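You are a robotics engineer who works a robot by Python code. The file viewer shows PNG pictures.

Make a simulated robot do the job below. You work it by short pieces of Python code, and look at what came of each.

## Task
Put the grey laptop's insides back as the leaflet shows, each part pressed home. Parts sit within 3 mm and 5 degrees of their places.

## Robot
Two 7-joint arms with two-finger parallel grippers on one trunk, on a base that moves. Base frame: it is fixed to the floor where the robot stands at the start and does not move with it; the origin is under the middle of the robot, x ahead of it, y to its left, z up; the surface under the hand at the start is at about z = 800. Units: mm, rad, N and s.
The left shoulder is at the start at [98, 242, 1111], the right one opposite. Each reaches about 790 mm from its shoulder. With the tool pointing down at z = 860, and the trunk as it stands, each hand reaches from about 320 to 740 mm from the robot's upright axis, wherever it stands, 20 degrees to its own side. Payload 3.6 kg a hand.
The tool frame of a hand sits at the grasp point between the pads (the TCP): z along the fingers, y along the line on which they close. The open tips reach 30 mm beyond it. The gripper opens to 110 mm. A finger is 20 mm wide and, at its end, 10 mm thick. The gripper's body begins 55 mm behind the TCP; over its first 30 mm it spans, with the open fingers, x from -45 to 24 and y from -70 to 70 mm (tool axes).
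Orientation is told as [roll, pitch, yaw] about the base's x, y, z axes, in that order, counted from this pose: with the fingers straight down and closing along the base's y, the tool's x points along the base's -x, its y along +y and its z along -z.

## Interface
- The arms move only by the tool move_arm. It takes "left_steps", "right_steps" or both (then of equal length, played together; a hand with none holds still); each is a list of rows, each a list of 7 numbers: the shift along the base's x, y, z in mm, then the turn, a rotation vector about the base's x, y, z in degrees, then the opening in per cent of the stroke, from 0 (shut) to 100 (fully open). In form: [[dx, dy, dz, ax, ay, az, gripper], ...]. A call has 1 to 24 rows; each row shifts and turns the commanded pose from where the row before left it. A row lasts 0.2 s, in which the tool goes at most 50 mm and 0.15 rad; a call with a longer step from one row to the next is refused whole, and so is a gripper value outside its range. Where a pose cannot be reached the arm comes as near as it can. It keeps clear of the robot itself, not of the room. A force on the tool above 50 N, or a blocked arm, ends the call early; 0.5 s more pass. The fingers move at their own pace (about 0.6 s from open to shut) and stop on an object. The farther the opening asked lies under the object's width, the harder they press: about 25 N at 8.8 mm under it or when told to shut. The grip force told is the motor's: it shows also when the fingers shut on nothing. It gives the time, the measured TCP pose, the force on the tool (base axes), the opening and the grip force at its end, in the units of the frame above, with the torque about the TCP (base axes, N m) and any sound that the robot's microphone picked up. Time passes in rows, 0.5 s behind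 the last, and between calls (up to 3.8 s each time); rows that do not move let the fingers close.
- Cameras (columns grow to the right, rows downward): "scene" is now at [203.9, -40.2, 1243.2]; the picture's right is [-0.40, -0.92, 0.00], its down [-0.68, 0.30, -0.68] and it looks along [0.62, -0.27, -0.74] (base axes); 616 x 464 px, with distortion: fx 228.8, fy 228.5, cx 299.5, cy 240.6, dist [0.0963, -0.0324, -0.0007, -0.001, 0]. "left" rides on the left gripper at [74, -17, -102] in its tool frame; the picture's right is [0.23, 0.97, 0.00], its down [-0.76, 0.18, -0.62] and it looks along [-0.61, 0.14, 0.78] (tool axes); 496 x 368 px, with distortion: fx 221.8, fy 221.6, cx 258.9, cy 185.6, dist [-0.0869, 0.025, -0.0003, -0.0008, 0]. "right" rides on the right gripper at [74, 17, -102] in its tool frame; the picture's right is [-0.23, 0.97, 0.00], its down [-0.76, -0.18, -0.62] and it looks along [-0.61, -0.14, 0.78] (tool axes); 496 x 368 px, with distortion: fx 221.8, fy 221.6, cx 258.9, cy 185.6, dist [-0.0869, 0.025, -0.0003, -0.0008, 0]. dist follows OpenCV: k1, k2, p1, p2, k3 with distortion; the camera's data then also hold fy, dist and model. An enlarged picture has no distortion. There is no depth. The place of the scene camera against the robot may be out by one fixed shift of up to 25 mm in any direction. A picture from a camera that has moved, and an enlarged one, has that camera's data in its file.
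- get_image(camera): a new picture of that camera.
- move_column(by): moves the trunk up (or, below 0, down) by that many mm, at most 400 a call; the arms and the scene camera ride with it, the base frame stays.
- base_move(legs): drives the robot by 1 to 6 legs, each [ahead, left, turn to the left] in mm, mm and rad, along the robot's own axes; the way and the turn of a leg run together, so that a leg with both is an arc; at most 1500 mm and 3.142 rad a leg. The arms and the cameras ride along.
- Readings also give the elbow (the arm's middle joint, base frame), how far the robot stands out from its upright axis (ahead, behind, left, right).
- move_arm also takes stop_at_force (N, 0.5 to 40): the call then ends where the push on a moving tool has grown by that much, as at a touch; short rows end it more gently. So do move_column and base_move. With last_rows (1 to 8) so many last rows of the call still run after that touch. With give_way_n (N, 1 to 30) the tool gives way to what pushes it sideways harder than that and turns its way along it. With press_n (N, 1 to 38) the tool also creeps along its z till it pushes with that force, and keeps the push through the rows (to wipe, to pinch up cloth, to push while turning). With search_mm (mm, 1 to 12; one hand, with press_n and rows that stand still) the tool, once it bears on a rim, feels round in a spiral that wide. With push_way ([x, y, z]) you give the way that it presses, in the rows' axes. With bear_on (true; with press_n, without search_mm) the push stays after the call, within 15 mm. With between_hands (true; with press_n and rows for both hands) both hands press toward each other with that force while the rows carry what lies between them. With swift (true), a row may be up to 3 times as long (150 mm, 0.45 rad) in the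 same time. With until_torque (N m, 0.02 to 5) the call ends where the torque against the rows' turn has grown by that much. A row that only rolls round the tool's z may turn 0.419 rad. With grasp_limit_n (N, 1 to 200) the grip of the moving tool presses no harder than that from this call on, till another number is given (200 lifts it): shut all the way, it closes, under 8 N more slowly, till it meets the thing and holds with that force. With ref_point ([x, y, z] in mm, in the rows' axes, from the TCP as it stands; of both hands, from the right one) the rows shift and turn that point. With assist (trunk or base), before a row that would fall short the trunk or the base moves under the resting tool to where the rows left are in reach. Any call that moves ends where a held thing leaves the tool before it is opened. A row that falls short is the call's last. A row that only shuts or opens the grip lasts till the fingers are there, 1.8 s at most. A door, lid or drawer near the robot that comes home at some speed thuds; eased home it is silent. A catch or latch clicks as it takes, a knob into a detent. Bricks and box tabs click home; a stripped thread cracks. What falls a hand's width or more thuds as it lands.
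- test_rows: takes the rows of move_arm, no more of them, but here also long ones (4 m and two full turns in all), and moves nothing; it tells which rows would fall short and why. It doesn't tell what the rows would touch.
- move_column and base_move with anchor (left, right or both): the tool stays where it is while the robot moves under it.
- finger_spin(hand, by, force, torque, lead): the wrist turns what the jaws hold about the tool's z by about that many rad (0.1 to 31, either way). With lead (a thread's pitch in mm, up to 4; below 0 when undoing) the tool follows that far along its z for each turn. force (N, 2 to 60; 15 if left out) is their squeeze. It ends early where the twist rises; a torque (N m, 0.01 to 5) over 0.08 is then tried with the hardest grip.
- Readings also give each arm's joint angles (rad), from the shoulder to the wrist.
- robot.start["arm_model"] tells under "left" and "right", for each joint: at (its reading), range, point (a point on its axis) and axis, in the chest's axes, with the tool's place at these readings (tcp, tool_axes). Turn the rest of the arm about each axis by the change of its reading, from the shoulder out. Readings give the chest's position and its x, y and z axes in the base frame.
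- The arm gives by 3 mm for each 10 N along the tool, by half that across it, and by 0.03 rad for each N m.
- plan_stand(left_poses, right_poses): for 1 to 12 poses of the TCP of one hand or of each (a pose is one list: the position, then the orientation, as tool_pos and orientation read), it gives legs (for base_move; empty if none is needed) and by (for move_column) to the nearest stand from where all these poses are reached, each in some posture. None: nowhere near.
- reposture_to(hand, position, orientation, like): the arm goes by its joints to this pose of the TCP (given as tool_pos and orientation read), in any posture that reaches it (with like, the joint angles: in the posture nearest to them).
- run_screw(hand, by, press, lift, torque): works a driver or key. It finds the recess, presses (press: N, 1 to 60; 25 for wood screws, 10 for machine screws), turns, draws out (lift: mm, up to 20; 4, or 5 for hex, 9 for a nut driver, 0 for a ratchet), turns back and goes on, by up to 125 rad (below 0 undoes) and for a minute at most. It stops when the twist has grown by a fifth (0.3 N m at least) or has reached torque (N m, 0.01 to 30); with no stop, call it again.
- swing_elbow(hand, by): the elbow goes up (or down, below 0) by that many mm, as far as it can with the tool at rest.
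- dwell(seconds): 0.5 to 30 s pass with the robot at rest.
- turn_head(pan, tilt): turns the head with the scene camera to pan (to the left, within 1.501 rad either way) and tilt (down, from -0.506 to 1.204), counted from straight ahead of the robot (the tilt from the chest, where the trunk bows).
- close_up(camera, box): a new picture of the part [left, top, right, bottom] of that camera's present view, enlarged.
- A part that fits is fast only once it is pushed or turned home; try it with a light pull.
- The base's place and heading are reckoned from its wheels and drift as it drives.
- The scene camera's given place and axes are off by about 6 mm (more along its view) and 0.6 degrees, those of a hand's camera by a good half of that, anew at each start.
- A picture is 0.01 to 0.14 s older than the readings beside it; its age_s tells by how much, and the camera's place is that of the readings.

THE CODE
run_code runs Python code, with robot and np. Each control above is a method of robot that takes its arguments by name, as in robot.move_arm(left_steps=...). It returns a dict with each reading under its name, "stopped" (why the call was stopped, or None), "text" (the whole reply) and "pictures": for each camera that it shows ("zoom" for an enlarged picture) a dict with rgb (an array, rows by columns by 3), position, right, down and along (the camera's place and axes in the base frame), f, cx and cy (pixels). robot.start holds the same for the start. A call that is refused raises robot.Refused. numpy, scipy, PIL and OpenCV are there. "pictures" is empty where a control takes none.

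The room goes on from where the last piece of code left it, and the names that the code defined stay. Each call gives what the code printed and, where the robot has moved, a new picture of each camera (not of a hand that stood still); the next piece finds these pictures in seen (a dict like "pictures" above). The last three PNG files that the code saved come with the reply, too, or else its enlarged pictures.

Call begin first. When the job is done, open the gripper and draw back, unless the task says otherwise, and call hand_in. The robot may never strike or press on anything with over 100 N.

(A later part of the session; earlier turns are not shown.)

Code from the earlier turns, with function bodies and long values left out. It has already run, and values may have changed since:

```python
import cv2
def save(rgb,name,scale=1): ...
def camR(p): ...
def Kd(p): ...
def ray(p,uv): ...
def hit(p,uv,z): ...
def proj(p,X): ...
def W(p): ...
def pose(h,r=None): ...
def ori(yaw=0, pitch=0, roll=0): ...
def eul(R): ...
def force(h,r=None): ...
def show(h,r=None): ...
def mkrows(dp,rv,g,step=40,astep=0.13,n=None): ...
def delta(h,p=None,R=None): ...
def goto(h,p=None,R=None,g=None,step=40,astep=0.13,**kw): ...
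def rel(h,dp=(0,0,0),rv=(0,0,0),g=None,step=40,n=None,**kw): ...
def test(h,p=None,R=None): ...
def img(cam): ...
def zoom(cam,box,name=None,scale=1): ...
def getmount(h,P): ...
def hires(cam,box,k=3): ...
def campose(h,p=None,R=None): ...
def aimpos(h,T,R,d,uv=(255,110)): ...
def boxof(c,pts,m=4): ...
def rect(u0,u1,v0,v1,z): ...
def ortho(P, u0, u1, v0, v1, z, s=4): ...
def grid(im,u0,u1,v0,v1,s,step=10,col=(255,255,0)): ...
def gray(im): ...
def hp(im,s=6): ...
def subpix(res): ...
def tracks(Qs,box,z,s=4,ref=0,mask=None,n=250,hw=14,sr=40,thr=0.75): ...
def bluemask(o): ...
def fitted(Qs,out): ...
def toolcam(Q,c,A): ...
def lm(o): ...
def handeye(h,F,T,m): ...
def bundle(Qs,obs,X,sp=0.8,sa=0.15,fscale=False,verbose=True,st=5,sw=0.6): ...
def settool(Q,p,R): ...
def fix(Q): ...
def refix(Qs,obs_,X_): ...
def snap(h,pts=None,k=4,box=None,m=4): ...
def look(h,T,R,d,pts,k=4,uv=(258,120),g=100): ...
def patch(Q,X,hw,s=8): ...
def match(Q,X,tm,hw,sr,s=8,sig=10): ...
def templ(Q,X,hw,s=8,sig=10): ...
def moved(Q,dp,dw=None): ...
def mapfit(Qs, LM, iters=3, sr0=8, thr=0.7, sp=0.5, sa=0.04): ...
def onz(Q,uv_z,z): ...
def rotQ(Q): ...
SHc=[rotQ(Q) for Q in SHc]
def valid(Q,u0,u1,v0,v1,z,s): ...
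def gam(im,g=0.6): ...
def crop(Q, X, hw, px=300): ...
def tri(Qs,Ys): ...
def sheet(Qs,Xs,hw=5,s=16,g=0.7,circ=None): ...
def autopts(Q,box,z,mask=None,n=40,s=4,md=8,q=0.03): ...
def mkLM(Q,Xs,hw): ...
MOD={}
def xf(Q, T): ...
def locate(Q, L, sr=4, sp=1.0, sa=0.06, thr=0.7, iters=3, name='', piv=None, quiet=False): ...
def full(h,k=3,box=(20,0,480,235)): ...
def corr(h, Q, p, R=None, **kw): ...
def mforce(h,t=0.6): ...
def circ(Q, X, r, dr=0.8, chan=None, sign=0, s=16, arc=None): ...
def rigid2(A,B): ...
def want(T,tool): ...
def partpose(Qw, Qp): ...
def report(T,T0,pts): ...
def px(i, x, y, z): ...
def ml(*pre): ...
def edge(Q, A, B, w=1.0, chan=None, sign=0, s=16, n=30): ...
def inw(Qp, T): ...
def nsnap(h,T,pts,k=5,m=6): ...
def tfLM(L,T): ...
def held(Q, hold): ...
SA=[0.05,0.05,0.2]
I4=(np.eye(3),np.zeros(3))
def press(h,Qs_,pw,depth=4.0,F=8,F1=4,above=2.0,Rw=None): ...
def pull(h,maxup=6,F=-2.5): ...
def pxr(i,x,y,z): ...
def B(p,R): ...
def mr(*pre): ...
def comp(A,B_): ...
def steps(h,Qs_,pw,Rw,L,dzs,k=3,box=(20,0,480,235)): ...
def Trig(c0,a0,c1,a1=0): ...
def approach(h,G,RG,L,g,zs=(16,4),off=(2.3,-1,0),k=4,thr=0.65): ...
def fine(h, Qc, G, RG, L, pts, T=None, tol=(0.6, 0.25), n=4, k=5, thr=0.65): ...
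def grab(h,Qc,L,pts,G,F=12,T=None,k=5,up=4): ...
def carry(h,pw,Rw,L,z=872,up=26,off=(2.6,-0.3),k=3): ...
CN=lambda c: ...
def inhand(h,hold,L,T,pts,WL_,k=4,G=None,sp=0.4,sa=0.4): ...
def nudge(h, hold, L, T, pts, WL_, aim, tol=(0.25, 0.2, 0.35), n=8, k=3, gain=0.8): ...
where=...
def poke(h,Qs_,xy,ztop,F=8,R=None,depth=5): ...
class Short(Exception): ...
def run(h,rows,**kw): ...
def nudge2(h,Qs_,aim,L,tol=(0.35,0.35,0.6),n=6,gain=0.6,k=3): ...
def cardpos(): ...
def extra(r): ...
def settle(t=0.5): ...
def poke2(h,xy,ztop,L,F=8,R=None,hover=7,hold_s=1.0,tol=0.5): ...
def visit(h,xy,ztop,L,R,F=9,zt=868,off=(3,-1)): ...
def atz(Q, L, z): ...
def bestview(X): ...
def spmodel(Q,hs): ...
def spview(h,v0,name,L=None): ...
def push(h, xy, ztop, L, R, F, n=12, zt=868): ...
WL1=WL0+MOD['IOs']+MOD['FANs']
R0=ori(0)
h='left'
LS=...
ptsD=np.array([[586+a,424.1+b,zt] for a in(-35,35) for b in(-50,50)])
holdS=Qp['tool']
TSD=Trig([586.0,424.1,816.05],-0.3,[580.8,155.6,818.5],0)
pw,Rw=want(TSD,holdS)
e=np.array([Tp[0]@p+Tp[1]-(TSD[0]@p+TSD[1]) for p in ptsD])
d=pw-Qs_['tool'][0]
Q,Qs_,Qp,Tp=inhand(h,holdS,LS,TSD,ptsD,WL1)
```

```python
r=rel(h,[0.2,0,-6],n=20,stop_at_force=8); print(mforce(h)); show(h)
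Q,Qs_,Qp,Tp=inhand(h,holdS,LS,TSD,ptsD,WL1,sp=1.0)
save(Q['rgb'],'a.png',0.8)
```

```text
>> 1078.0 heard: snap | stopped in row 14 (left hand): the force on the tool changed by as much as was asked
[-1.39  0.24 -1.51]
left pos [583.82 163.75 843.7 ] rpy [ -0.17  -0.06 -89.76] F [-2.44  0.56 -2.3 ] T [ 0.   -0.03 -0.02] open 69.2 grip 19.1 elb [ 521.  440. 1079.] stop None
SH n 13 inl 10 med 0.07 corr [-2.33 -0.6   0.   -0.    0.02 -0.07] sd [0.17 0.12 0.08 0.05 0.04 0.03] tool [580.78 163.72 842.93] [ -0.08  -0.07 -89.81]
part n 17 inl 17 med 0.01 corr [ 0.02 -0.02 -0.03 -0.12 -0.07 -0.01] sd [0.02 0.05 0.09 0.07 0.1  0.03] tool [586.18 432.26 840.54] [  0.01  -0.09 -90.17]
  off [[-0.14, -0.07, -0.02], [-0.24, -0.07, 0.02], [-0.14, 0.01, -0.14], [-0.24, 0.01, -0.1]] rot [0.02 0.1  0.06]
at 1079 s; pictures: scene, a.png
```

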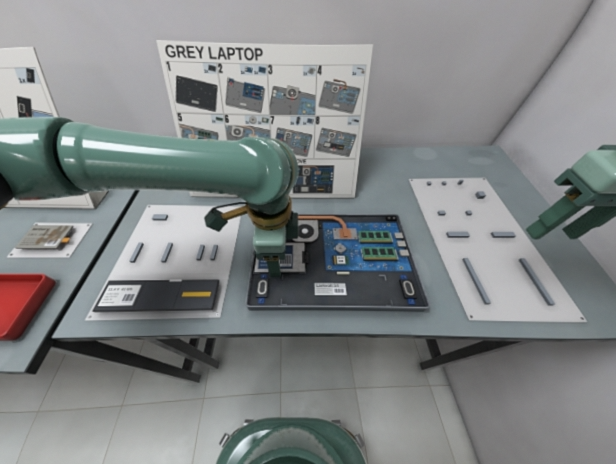

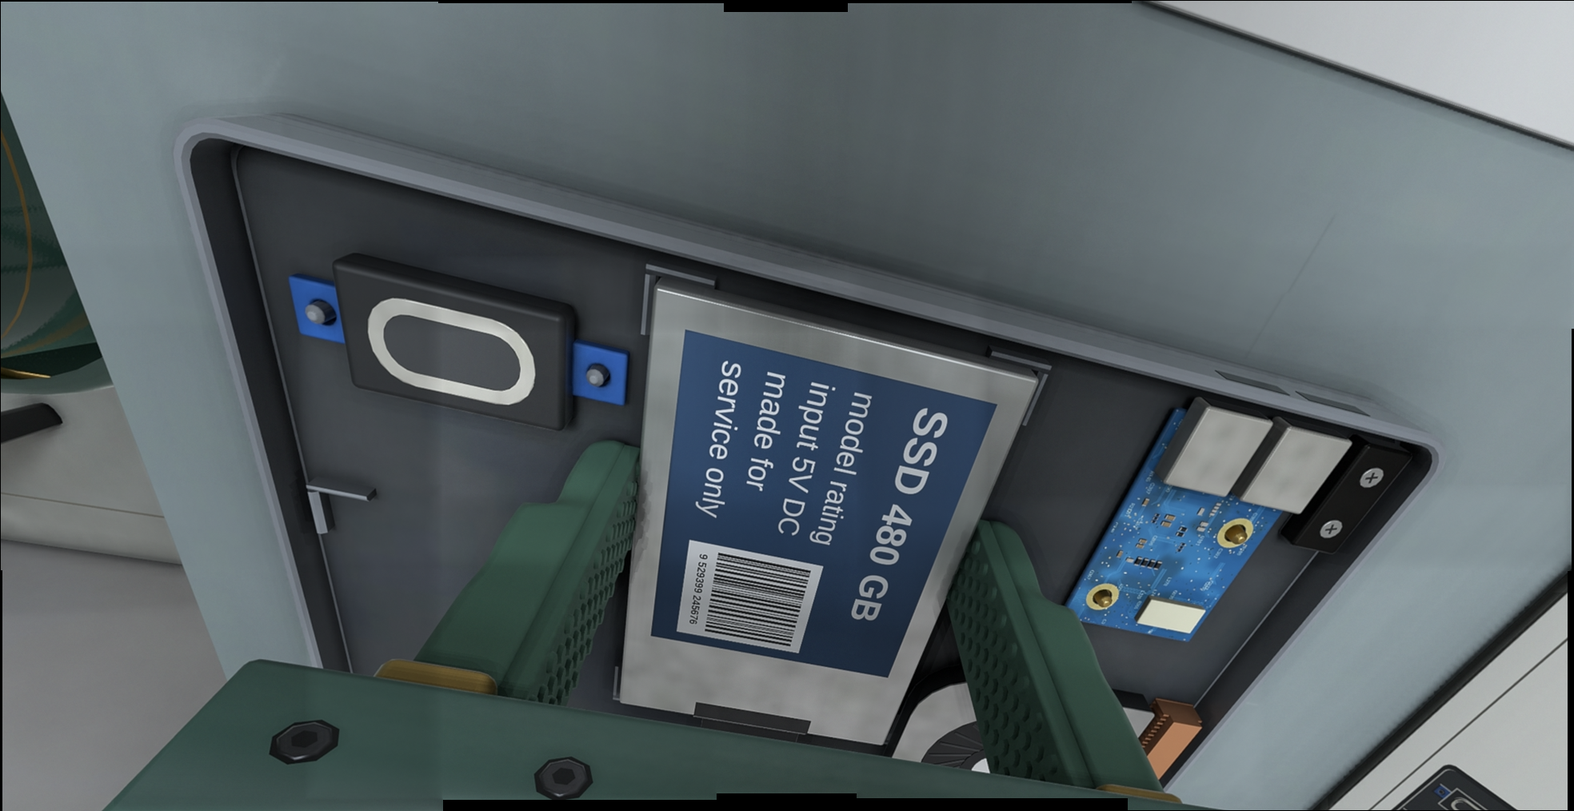

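```python
rel(h,[0,0,-0.7],n=2); print(mforce(h))
rel(h,g=67,n=5); print(mforce(h)); show(h)
r=rel(h,[0,0,12],n=12,stop_at_force=3); rel(h,[0,0,25],step=8); settle()
Q,Qs_,Qp,Tp=where(h,LS,TSD,ptsD,WL1)
MOD['SSDs']=tfLM(LS,Tp)
WL2=WL1+MOD['SSDs']
goto(h,[516,187,880],ori(-45),step=20); goto(h,[516,187,866],R0,g=0,step=10,grasp_limit_n=8); settle()
s_=push(h,(512.4,186.5),819.3,WL2,R0,24,n=14)
```

```text
[-1.51  0.81  1.19]
[-0.   0.2 -0.2]
left pos [583.36 164.53 841.5 ] rpy [ -0.11   0.29 -89.81] F [ 0.63  0.06 -0.7 ] T [-0.01 -0.01  0.01] open 73.5 grip 0.1 elb [ 519.  446. 1079.] stop None
SH n 16 inl 15 med 0.08 corr [-2.48 -0.15  0.86 -0.01  0.02  0.05] sd [0.18 0.14 0.11 0.04 0.04 0.03] tool [580.96 163.56 878.6 ] [ -0.12   0.24 -89.75]
part n 17 inl 17 med 0.01 corr [ 0.05  0.16  0.34  0.03 -0.06 -0.12] sd [0.02 0.05 0.11 0.09 0.12 0.03] tool [586.21 432.18 876.49] [ -0.06   0.27 -90.17]
  off [[0.06, -0.23, -0.28], [-0.15, -0.23, -0.33], [0.06, -0.08, -0.35], [-0.15, -0.08, -0.4]] rot [-0.03  0.05  0.12]
corr [-1.53  0.78 -9.27] [-0.04 -0.25 -0.03]
corr [-0.61  0.19 -4.18] [0. 0. 0.]
  >> 1100.2 stopped in row 19 (left hand): the force on the tool changed by as much as was asked
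no snap F [-0.23 -0.    1.71] tip at [512.14 186.45 818.66]
steady [0.78, 3.75, 22.36]
=> no snap
at 1106 s; pictures: scene, left, 5571_zoom.png, 5572_zoom.png, 5573_zoom.png
```

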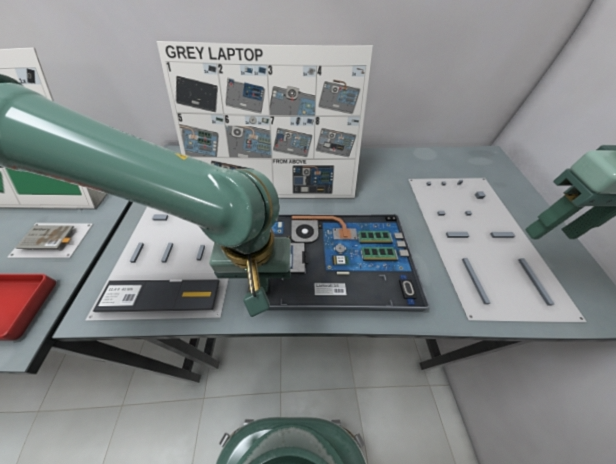

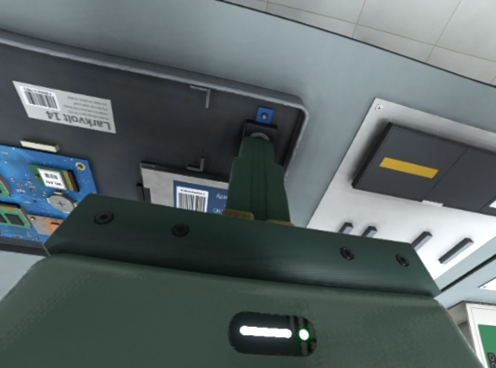

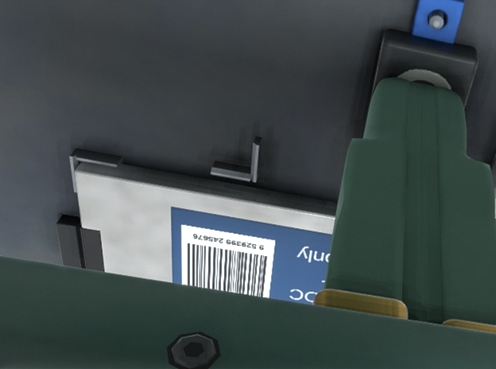

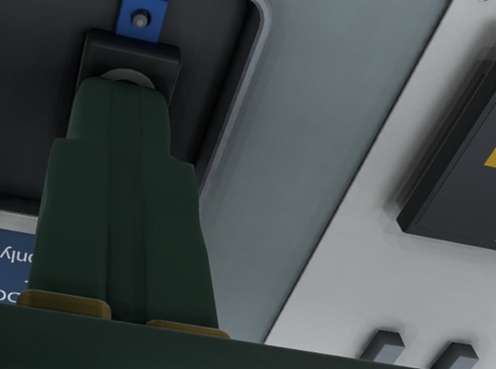

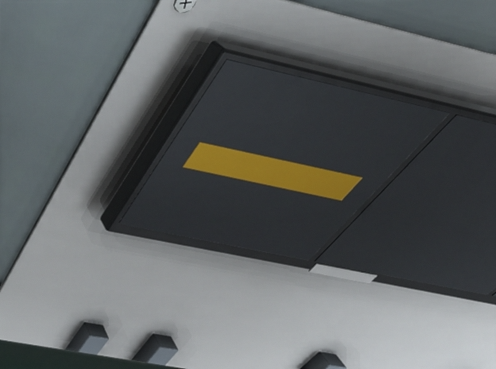

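```python
s_=push(h,(512.4,186.5),819.3,WL2,R0,34,n=16)
rel(h,[0,0,8],g=45,n=5); goto(h,[516.1,187,863],R0,step=6); settle()
Z2=spview(h,186.6,'b.png',WL2)
```

```text
corr [-0.01  0.27  6.97] [0.13 0.2  0.07]
corr [ 0.53 -0.24 -4.73] [0. 0. 0.]
  >> 1113.3 stopped in row 22 (left hand): the force on the tool changed by as much as was asked
no snap F [-0.11  0.16  1.77] tip at [512.74 186.1  818.72]
steady [2.61, 1.89, 31.32]
=> no snap
SH n 3 inl 3 med 0.20 corr [ 0.01  5.56  3.   -0.03 -0.03 -1.78] sd [0.13 0.18 0.36 0.05 0.05 0.02] tool [517.07 189.2  866.06] [-0.09  0.34 -1.85]
at 1122 s; pictures: scene, left, b.png
```

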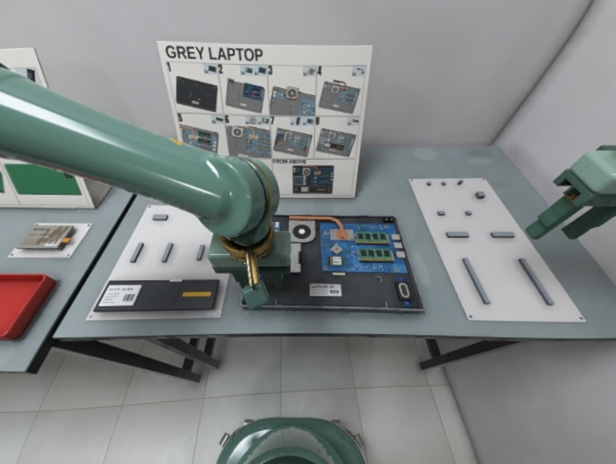

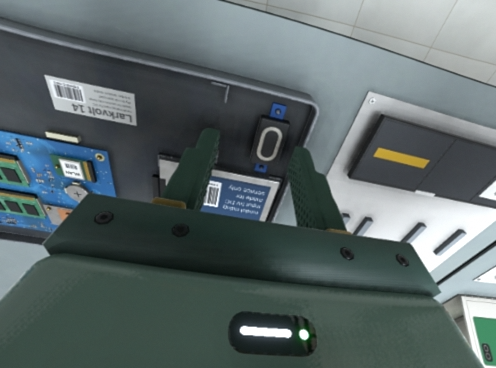

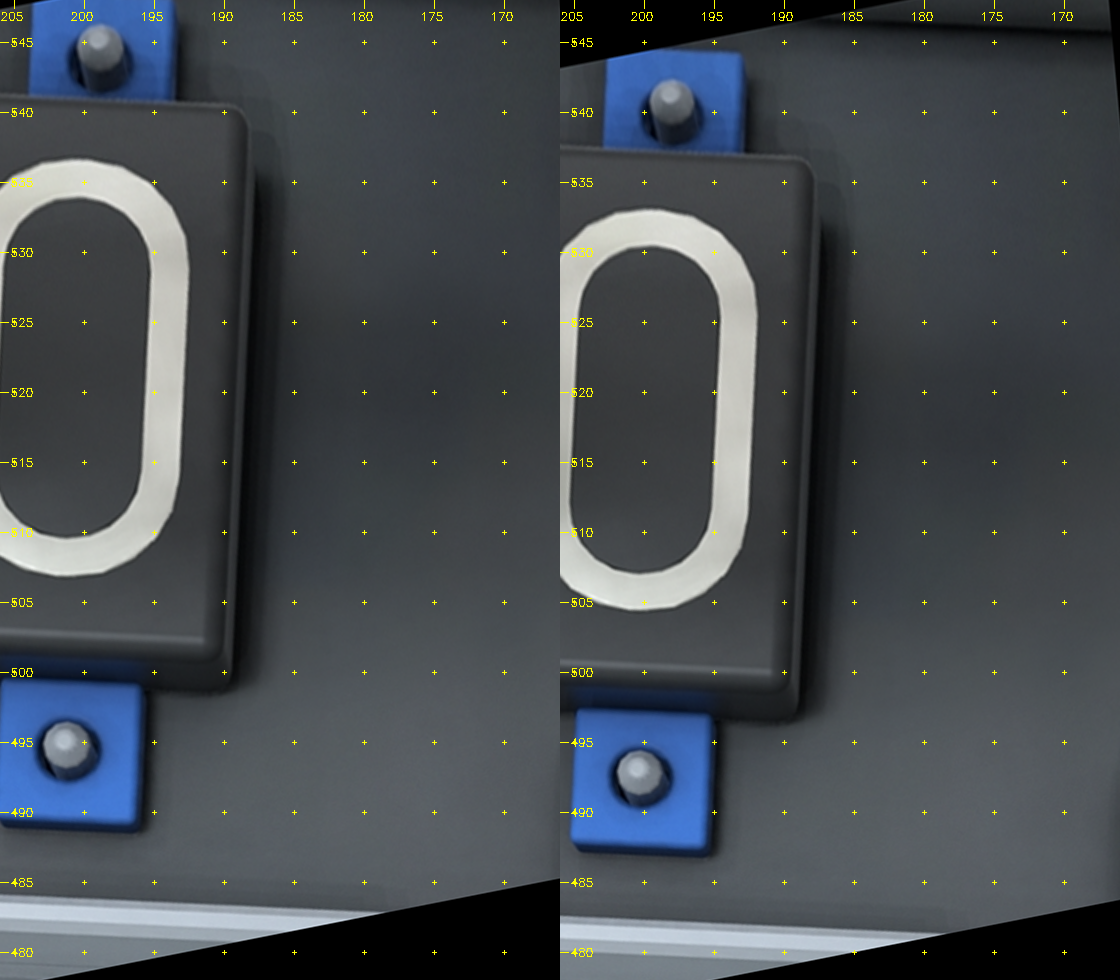

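```python
rel(h,[0,0,20],n=4); settle()
Q=full(h,3)
best=None
for du in (0,4,8):
    for dv in (6,10,14):
        for a in (-1.2,0):
            T=Trig([512,187,811],0,[512+3+du,187+dv,811],a)
            Qt=locate(xf(Q,T),WL2,sa=[0.06,0.06,1.0],sp=3,sr=4,quiet=True,iters=2,name='')
            if Qt is not None and (best is None or len(Qt['used'])>best[0]): best=(len(Qt['used']),du,dv,a,T,Qt)
print(best[:4])
Qt=locate(best[5],WL2,sa=[0.06,0.06,1.0],sp=3,sr=4,name='SH new')
Qm=locate(Q,ml('bat','scr'),name='mat',sr=6,sp=3,sa=SA,thr=0.65)
Tn=partpose(Q,Qt); Tm=partpose(Qm,Qt)
for T in (Tn,Tm): report(T,I4,[[512,187,811],[586,49,811],[512,-88,811]])
save(Q['rgb'],'a.png')
```

```text
only 1 landmarks
 only 1 landmarks
 only 1 landmarks
 only 0 landmarks
 only 1 landmarks
 only 0 landmarks
(45, 0, 14, -1.2)
SH new n 44 inl 33 med 0.06 corr [ 0.12  0.05  0.06 -0.01  0.04 -0.01] sd [0.12 0.11 0.08 0.02 0.03 0.02] tool [513.3  177.68 882.89] [0.02 0.48 0.95]
mat n 3 inl 3 med 0.02 corr [-0.17  1.22  0.41 -0.   -0.    0.13] sd [0.23 0.21 0.35 0.05 0.05 0.05] tool [515.33 188.85 883.02] [0.04 0.36 0.08]
  off [[2.54, 9.84, -0.28], [0.11, 8.56, -0.18], [-2.28, 9.88, -0.39]] rot [ 0.02 -0.12 -1.  ]
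  off [[2.32, 11.22, 0.13], [0.2, 10.1, 0.24], [-1.88, 11.25, 0.04]] rot [ 0.02 -0.12 -0.87]
at 1123 s; pictures: scene, left, a.png
```

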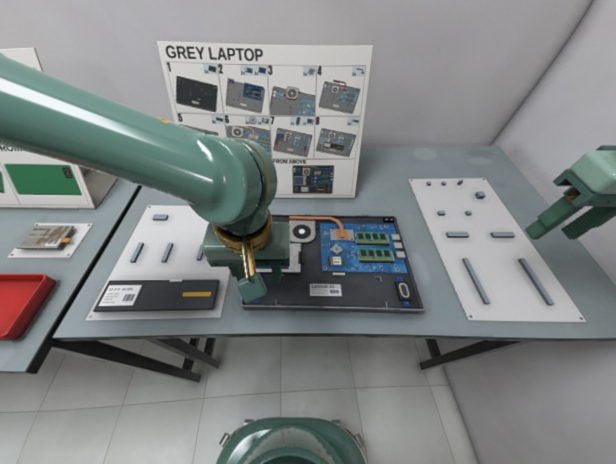

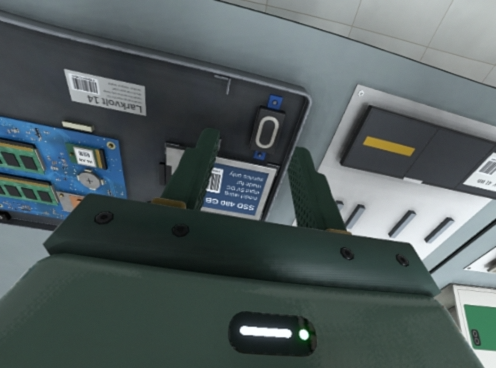

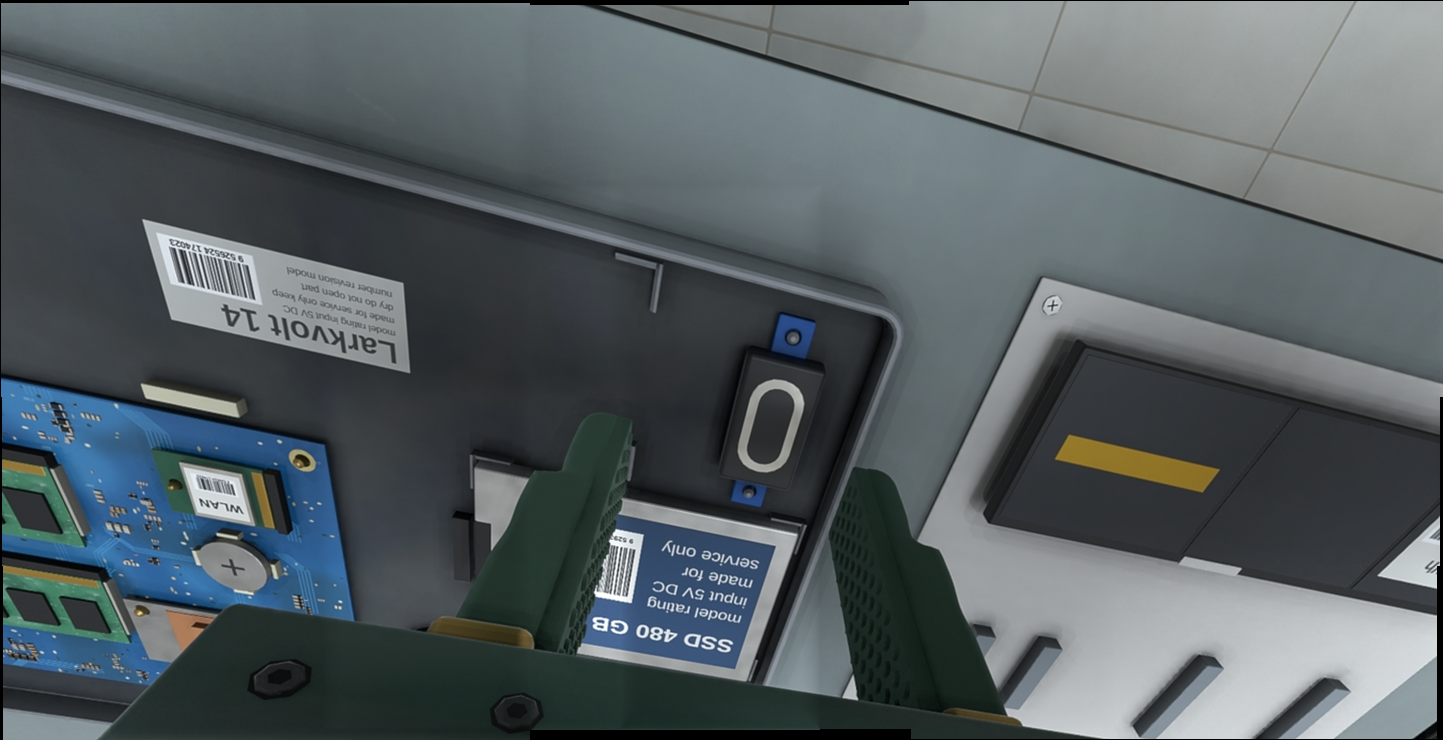

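```python
TS=Trig([586,49,811],0,[586.3,58.3,811],-0.95)
def S(p):
    p=np.array(list(p)+[811]*(3-len(p)),float); return TS[0]@p+TS[1]
WS=tfLM(WL2,TS)
Qs_=locate(Q,WS,name='SH',sa=SA,sp=3,sr=6)
goto(h,[540,370,930],R0,step=25); settle()
r=robot.close_up(camera='scene',box=[200,155,270,200]); save(r['pictures']['zoom']['rgb'],'a.png',2)
r=robot.close_up(camera='scene',box=[235,205,435,320]); save(r['pictures']['zoom']['rgb'],'b.png',2)
```

```text
SH n 45 inl 36 med 0.09 corr [ 0.34  0.64  0.39 -0.01  0.08  0.05] sd [0.1  0.09 0.07 0.02 0.03 0.02] tool [515.7  188.15 882.89] [ 0.03  0.45 -0.01]
at 1126 s; pictures: scene, left, a.png, b.png
```

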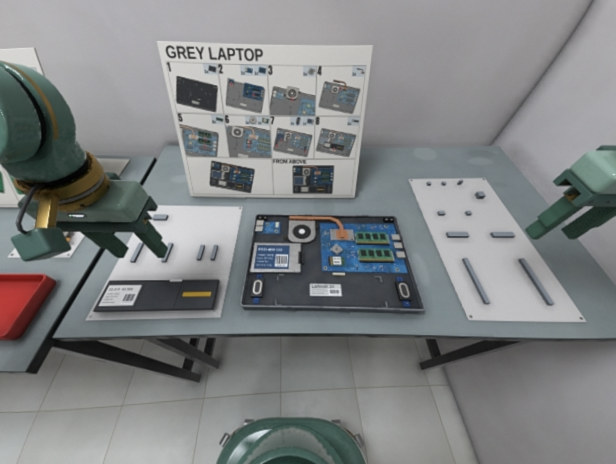

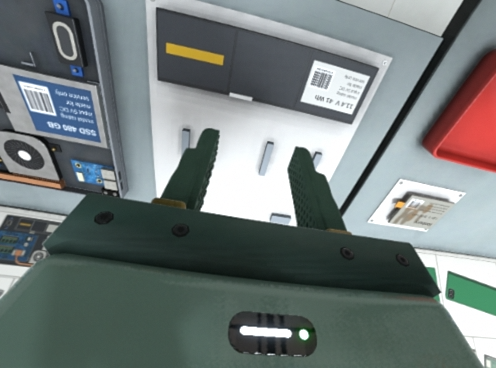

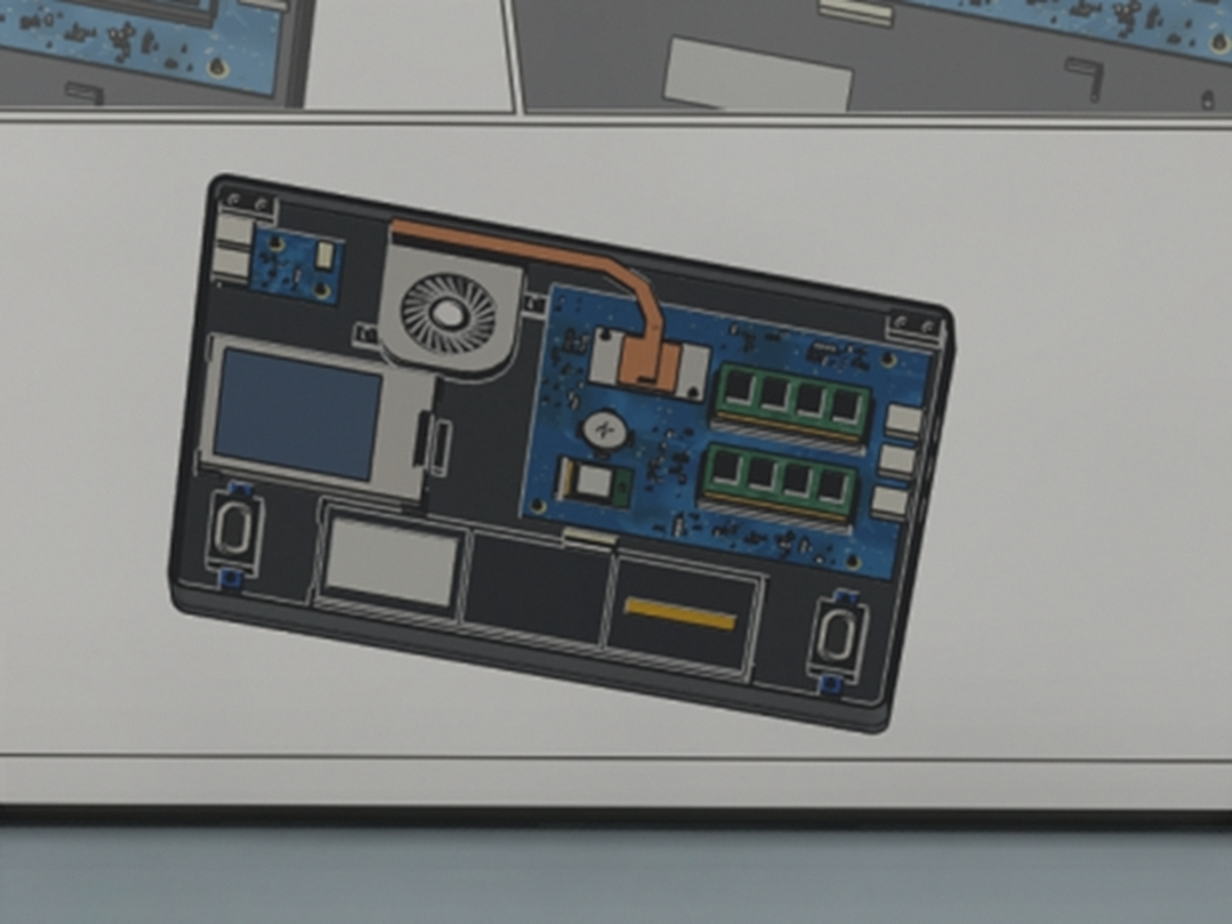

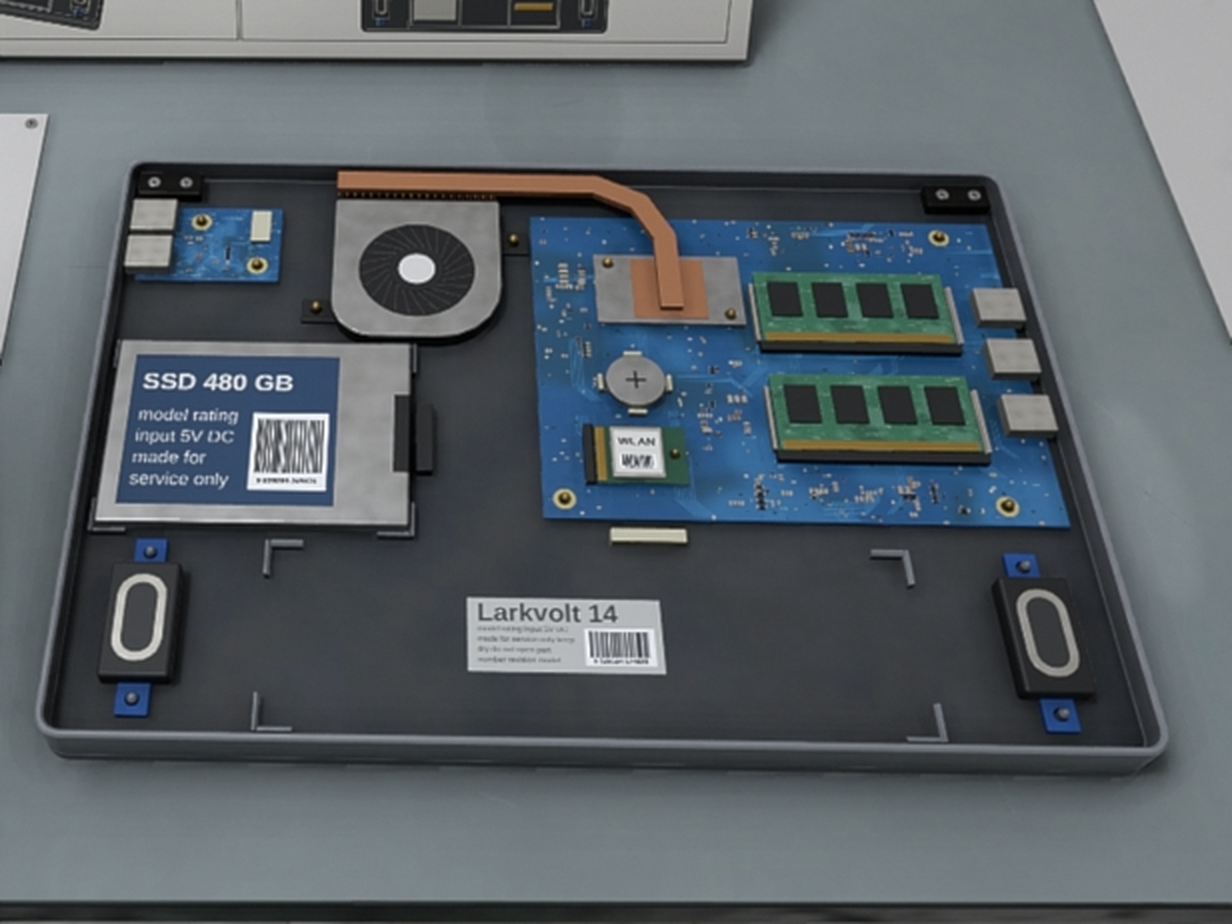

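```python
goto(h,[560,385,915],R0,g=70,step=20); settle()
Q=full(h,4,(20,0,480,200)); LBt=ml('bat'); Qc=locate(Q,LBt,name='bat',sr=6,sp=3,sa=SA,thr=0.65); Qm=locate(Q,ml('scr'),name='scr',sr=6,sp=3,sa=SA,thr=0.65)
print([x[0] for x in LBt], Qc['position'])
save(grid(ortho(Qc,465,545,265,480,816.1,7),465,545,265,480,7),'b.png')
save(Q['rgb'],'a.png',0.8); QB0=Qc
```

```text
bat n 6 inl 6 med 0.01 corr [-1.08  1.3   0.74 -0.01  0.    0.18] sd [0.18 0.18 0.08 0.04 0.05 0.02] tool [557.73 386.1  914.74] [ 0.35 -0.11  0.12]
scr only 1 landmarks
[array([513.42, 455.06, 816.12]), array([513.37, 429.44, 816.13]), array([493.56, 455.11, 816.15]), array([502.98, 332.14, 816.14]), array([502.93, 283.41, 816.13]), array([530.58, 364.06, 816.09])] [ 483.25  370.55 1018.73]
at 1127 s; pictures: scene, left, b.png, a.png
```

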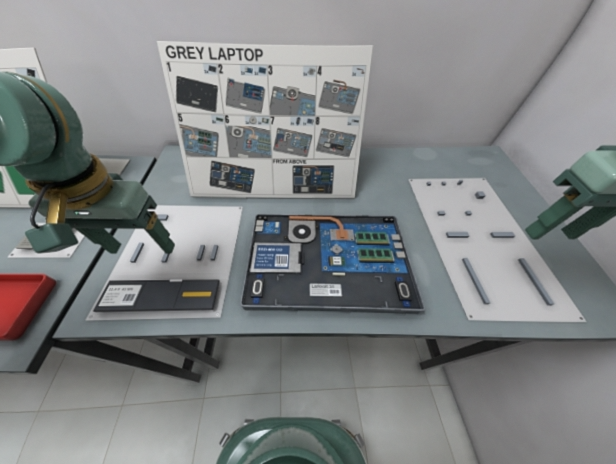

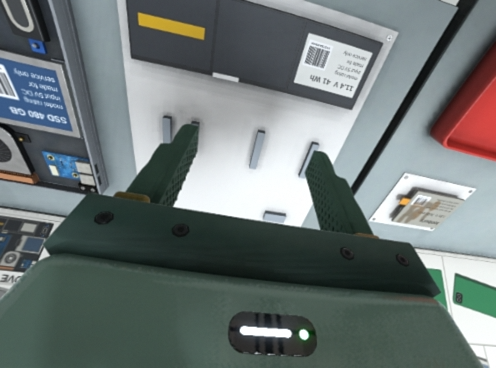

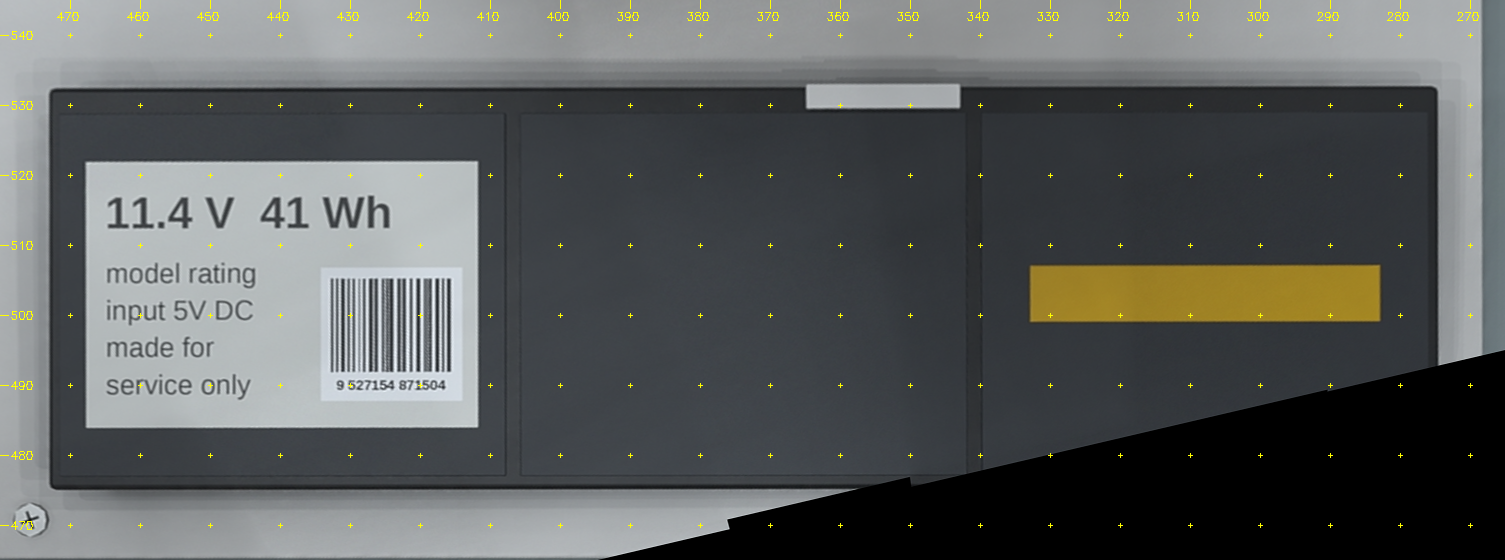

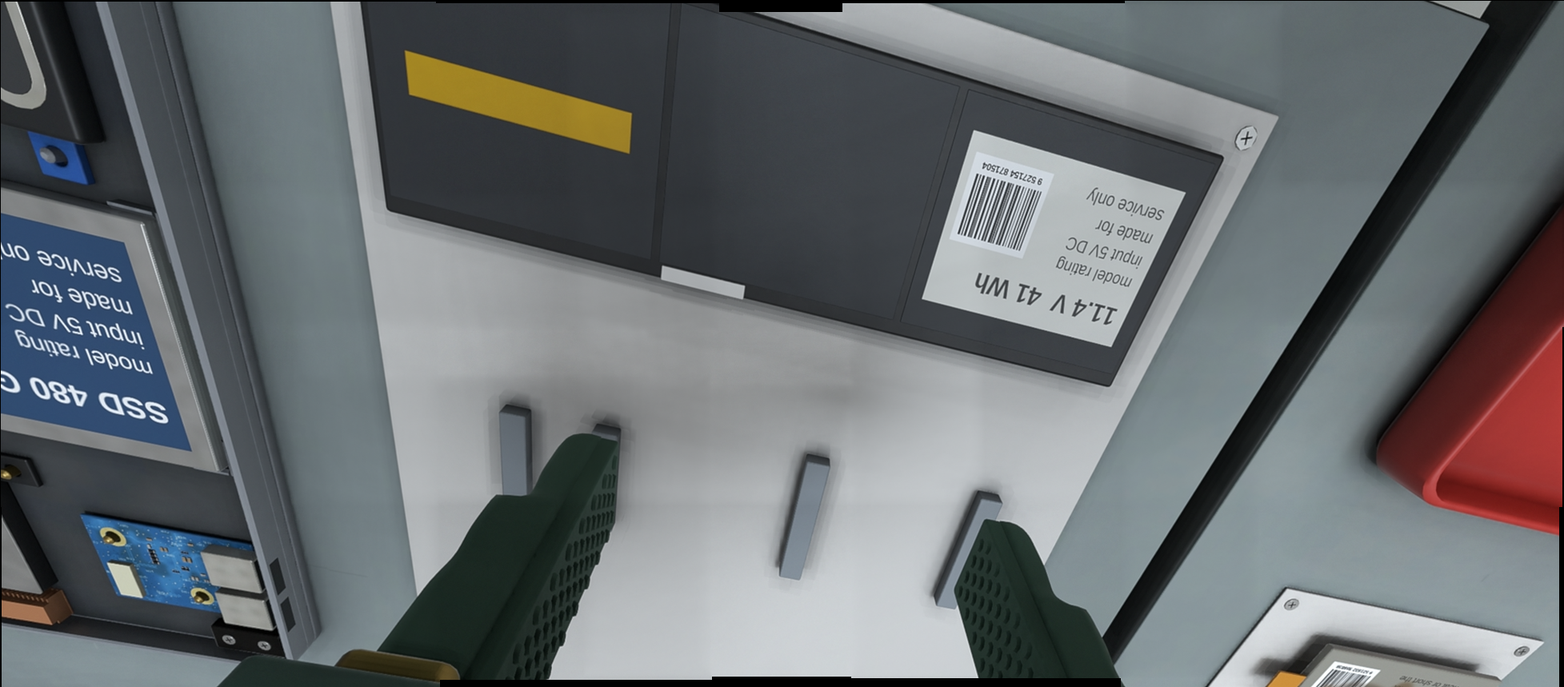

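```python
goto(h,[470,385,880],R0,step=20); settle(); show(h)
Q=full(h,4); Qc=locate(Q,LBt,name='bat',sr=6,sp=3,sa=SA,thr=0.6); QB1=Qc
def vortho(P,u,v0,v1,z0,z1,s):
    vs=v1-np.arange(int((v1-v0)*s))/s; zs=z1-np.arange(int((z1-z0)*s))/s
    Zz,V=np.meshgrid(zs,vs,indexing='ij')
    uv=proj(P,np.c_[np.full(V.size,u),V.ravel(),Zz.ravel()]).astype(np.float32)
    im=cv2.remap(np.asarray(P['rgb'],np.uint8),uv[:,0].reshape(V.shape),uv[:,1].reshape(V.shape),cv2.INTER_CUBIC)
    im=(255*(im/255.)**0.55).astype(np.uint8)
    for z in range(int(z0)+1,int(z1)):
        y=int((z1-z)*s); cv2.line(im,(0,y),(14,y),(255,255,0),1); cv2.putText(im,'%d'%z,(16,y+4),0,0.4,(255,255,0),1)
    return im
Z=snap(h,np.array([[470,360,805],[470,420,805],[490,360,818],[490,420,818]],float),k=6,m=4)
Z2=dict(Z); Z2.update(position=Qc['position'],right=Qc['right'],down=Qc['down'],along=Qc['along'])
save(vortho(Z2,475,362,418,803,822,22),'b.png')
save(Q['rgb'],'a.png',0.8); print(Qc['position'])
```

```text
left pos [469.52 385.96 881.8 ] rpy [-0.29 -0.06  0.02] F [-0.3   0.19 -0.1 ] T [-0.03  0.01  0.02] open 76.9 grip 0.0 elb [ 372.  646. 1148.] stop None
bat n 3 inl 3 med 0.01 corr [-0.34  0.83 -0.09 -0.01 -0.    0.09] sd [0.17 0.25 0.14 0.05 0.05 0.05] tool [469.22 387.07 880.88] [-0.2  -0.07  0.08]
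[394.81 372.57 985.07]
at 1129 s; pictures: scene, left, b.png, a.png
```

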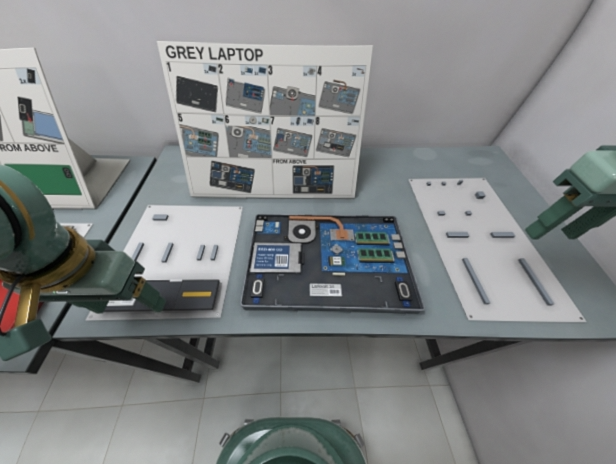

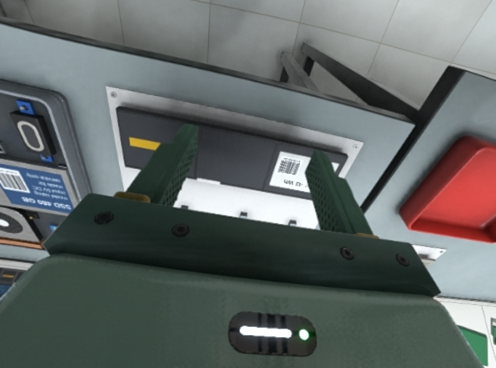

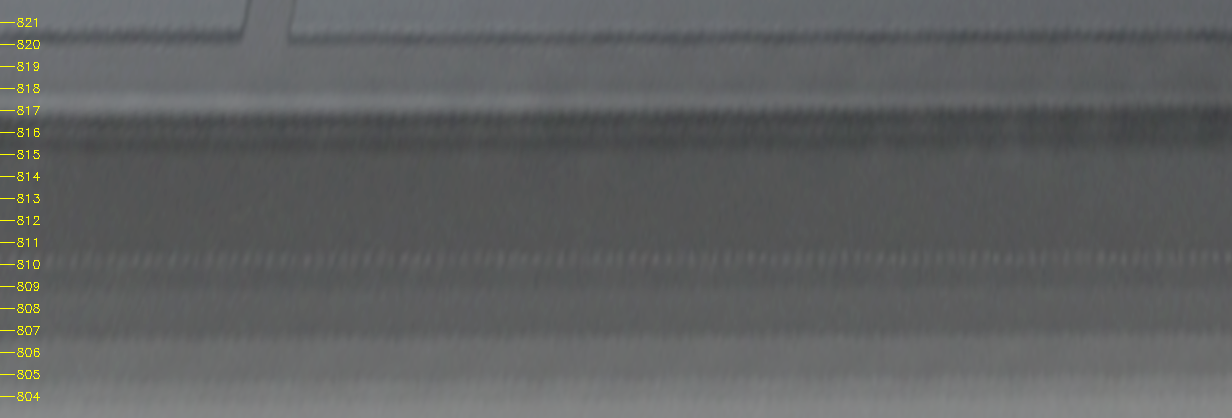

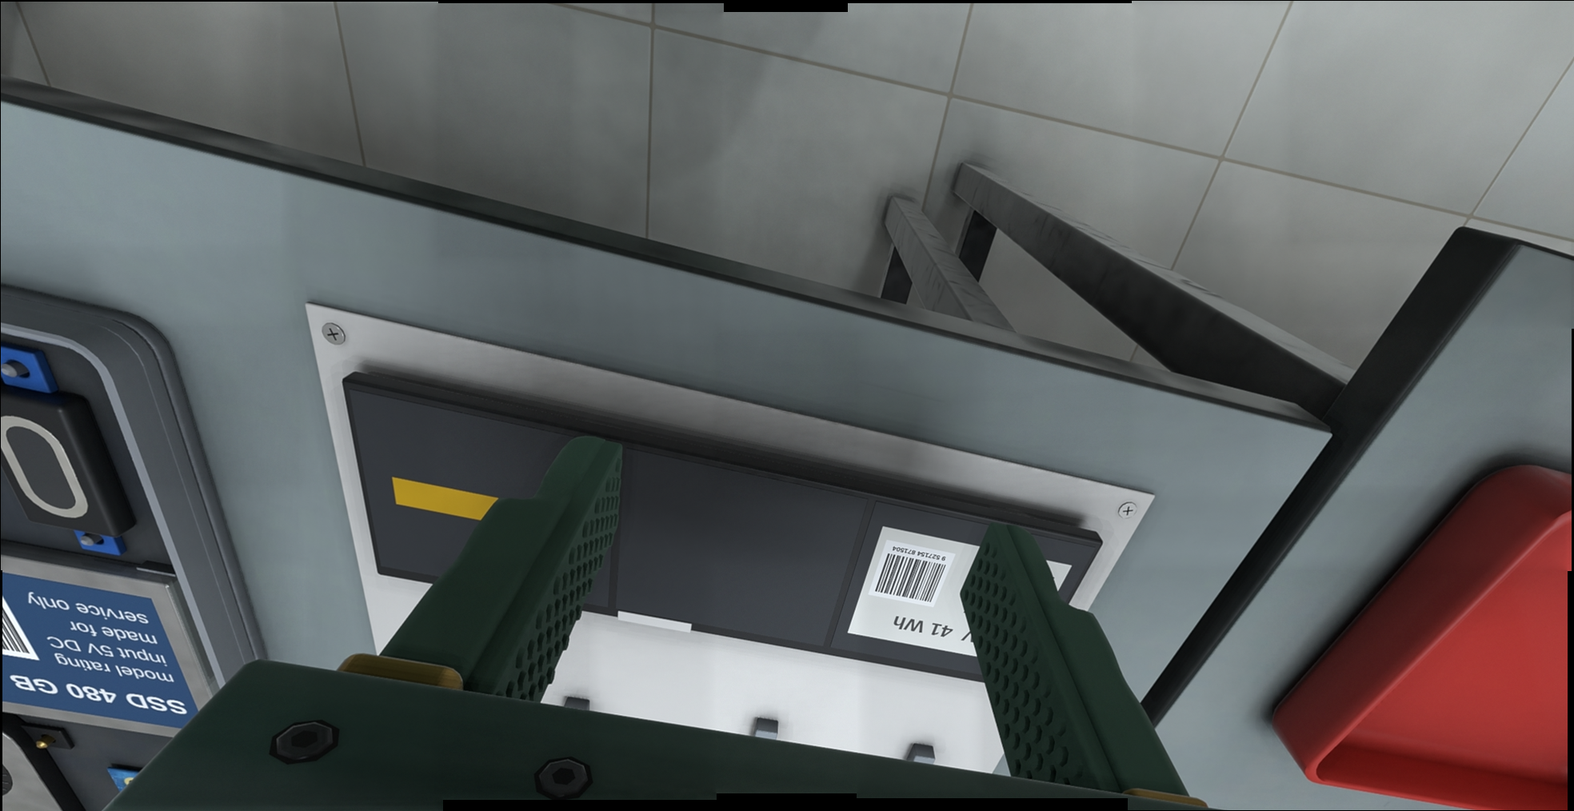

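```python
zb=816.12
eb=edge(QB0,[532.3,468,815.4],[532.8,370,815.4],w=1.2); eb2=edge(QB0,[532.7,338,815.4],[532.9,280,815.4],w=1.2)
ef=edge(QB0,[475.2,468,815.2],[475.3,375,815.2],w=1.2)
el=edge(QB0,[480,473.3,815.5],[528,473.3,815.5],w=1.2); er=edge(QB0,[497,274.2,815.5],[528,274.2,815.5],w=1.2)
for e in (eb,eb2,ef,el,er): print(e)
for A,B_ in (([522,466,zb],[522,414,zb]),([484,466,zb],[484,414,zb]),([507.1,331,zb],[507.1,285,zb]),([499.1,331,zb],[499.1,285,zb])): print(edge(QB0,A,B_,w=1.0))
LBt=ml('bat')+mkLM(QB0,[[522,467.8,zb],[484,467.7,zb],[522,411.8,zb],[484,411.7,zb],[506.8,434.2,zb],[488,434.1,zb],[488,414.2,zb]],3)+mkLM(QB0,[[514.5,443,zb],[502,455,zb],[490,450,zb],[490,424,zb],[504,424,zb]],5)
goto(h,[505,378,890],ori(-45),step=20); goto(h,[505,377,880],ori(-89.9),g=62,step=10); settle()
Q=full(h,4); Qc=locate(Q,LBt,name='bat',sr=6,sp=3,sa=SA,thr=0.65)
save(Q['rgb'],'a.png',0.8)
```

```text
(array([532.62, 468.  , 815.4 ]), array([532.76, 370.  , 815.4 ]), 0.01)
(array([532.83, 338.  , 815.4 ]), array([532.91, 280.  , 815.4 ]), 0.01)
(array([475.06, 468.  , 815.2 ]), array([475.16, 375.  , 815.2 ]), 0.0)
(array([480. , 473.3, 815.5]), array([528. , 473.3, 815.5]), 0.0)
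(array([497.  , 274.33, 815.5 ]), array([528.  , 274.38, 815.5 ]), 0.01)
(array([522.  , 466.  , 816.12]), array([522.  , 414.  , 816.12]), 0.02)
(array([483.93, 466.  , 816.12]), array([484.  , 414.  , 816.12]), 0.01)
(array([507.12, 331.  , 816.12]), array([507.18, 285.  , 816.12]), 0.01)
(array([499.11, 331.  , 816.12]), array([499.16, 285.  , 816.12]), 0.01)
bat n 17 inl 17 med 0.01 corr [-1.48  0.79  0.32  0.02  0.    0.16] sd [0.15 0.11 0.1  0.04 0.05 0.02] tool [504.24 377.42 880.82] [  0.5    0.27 -89.57]
at 1133 s; pictures: scene, left, a.png
```

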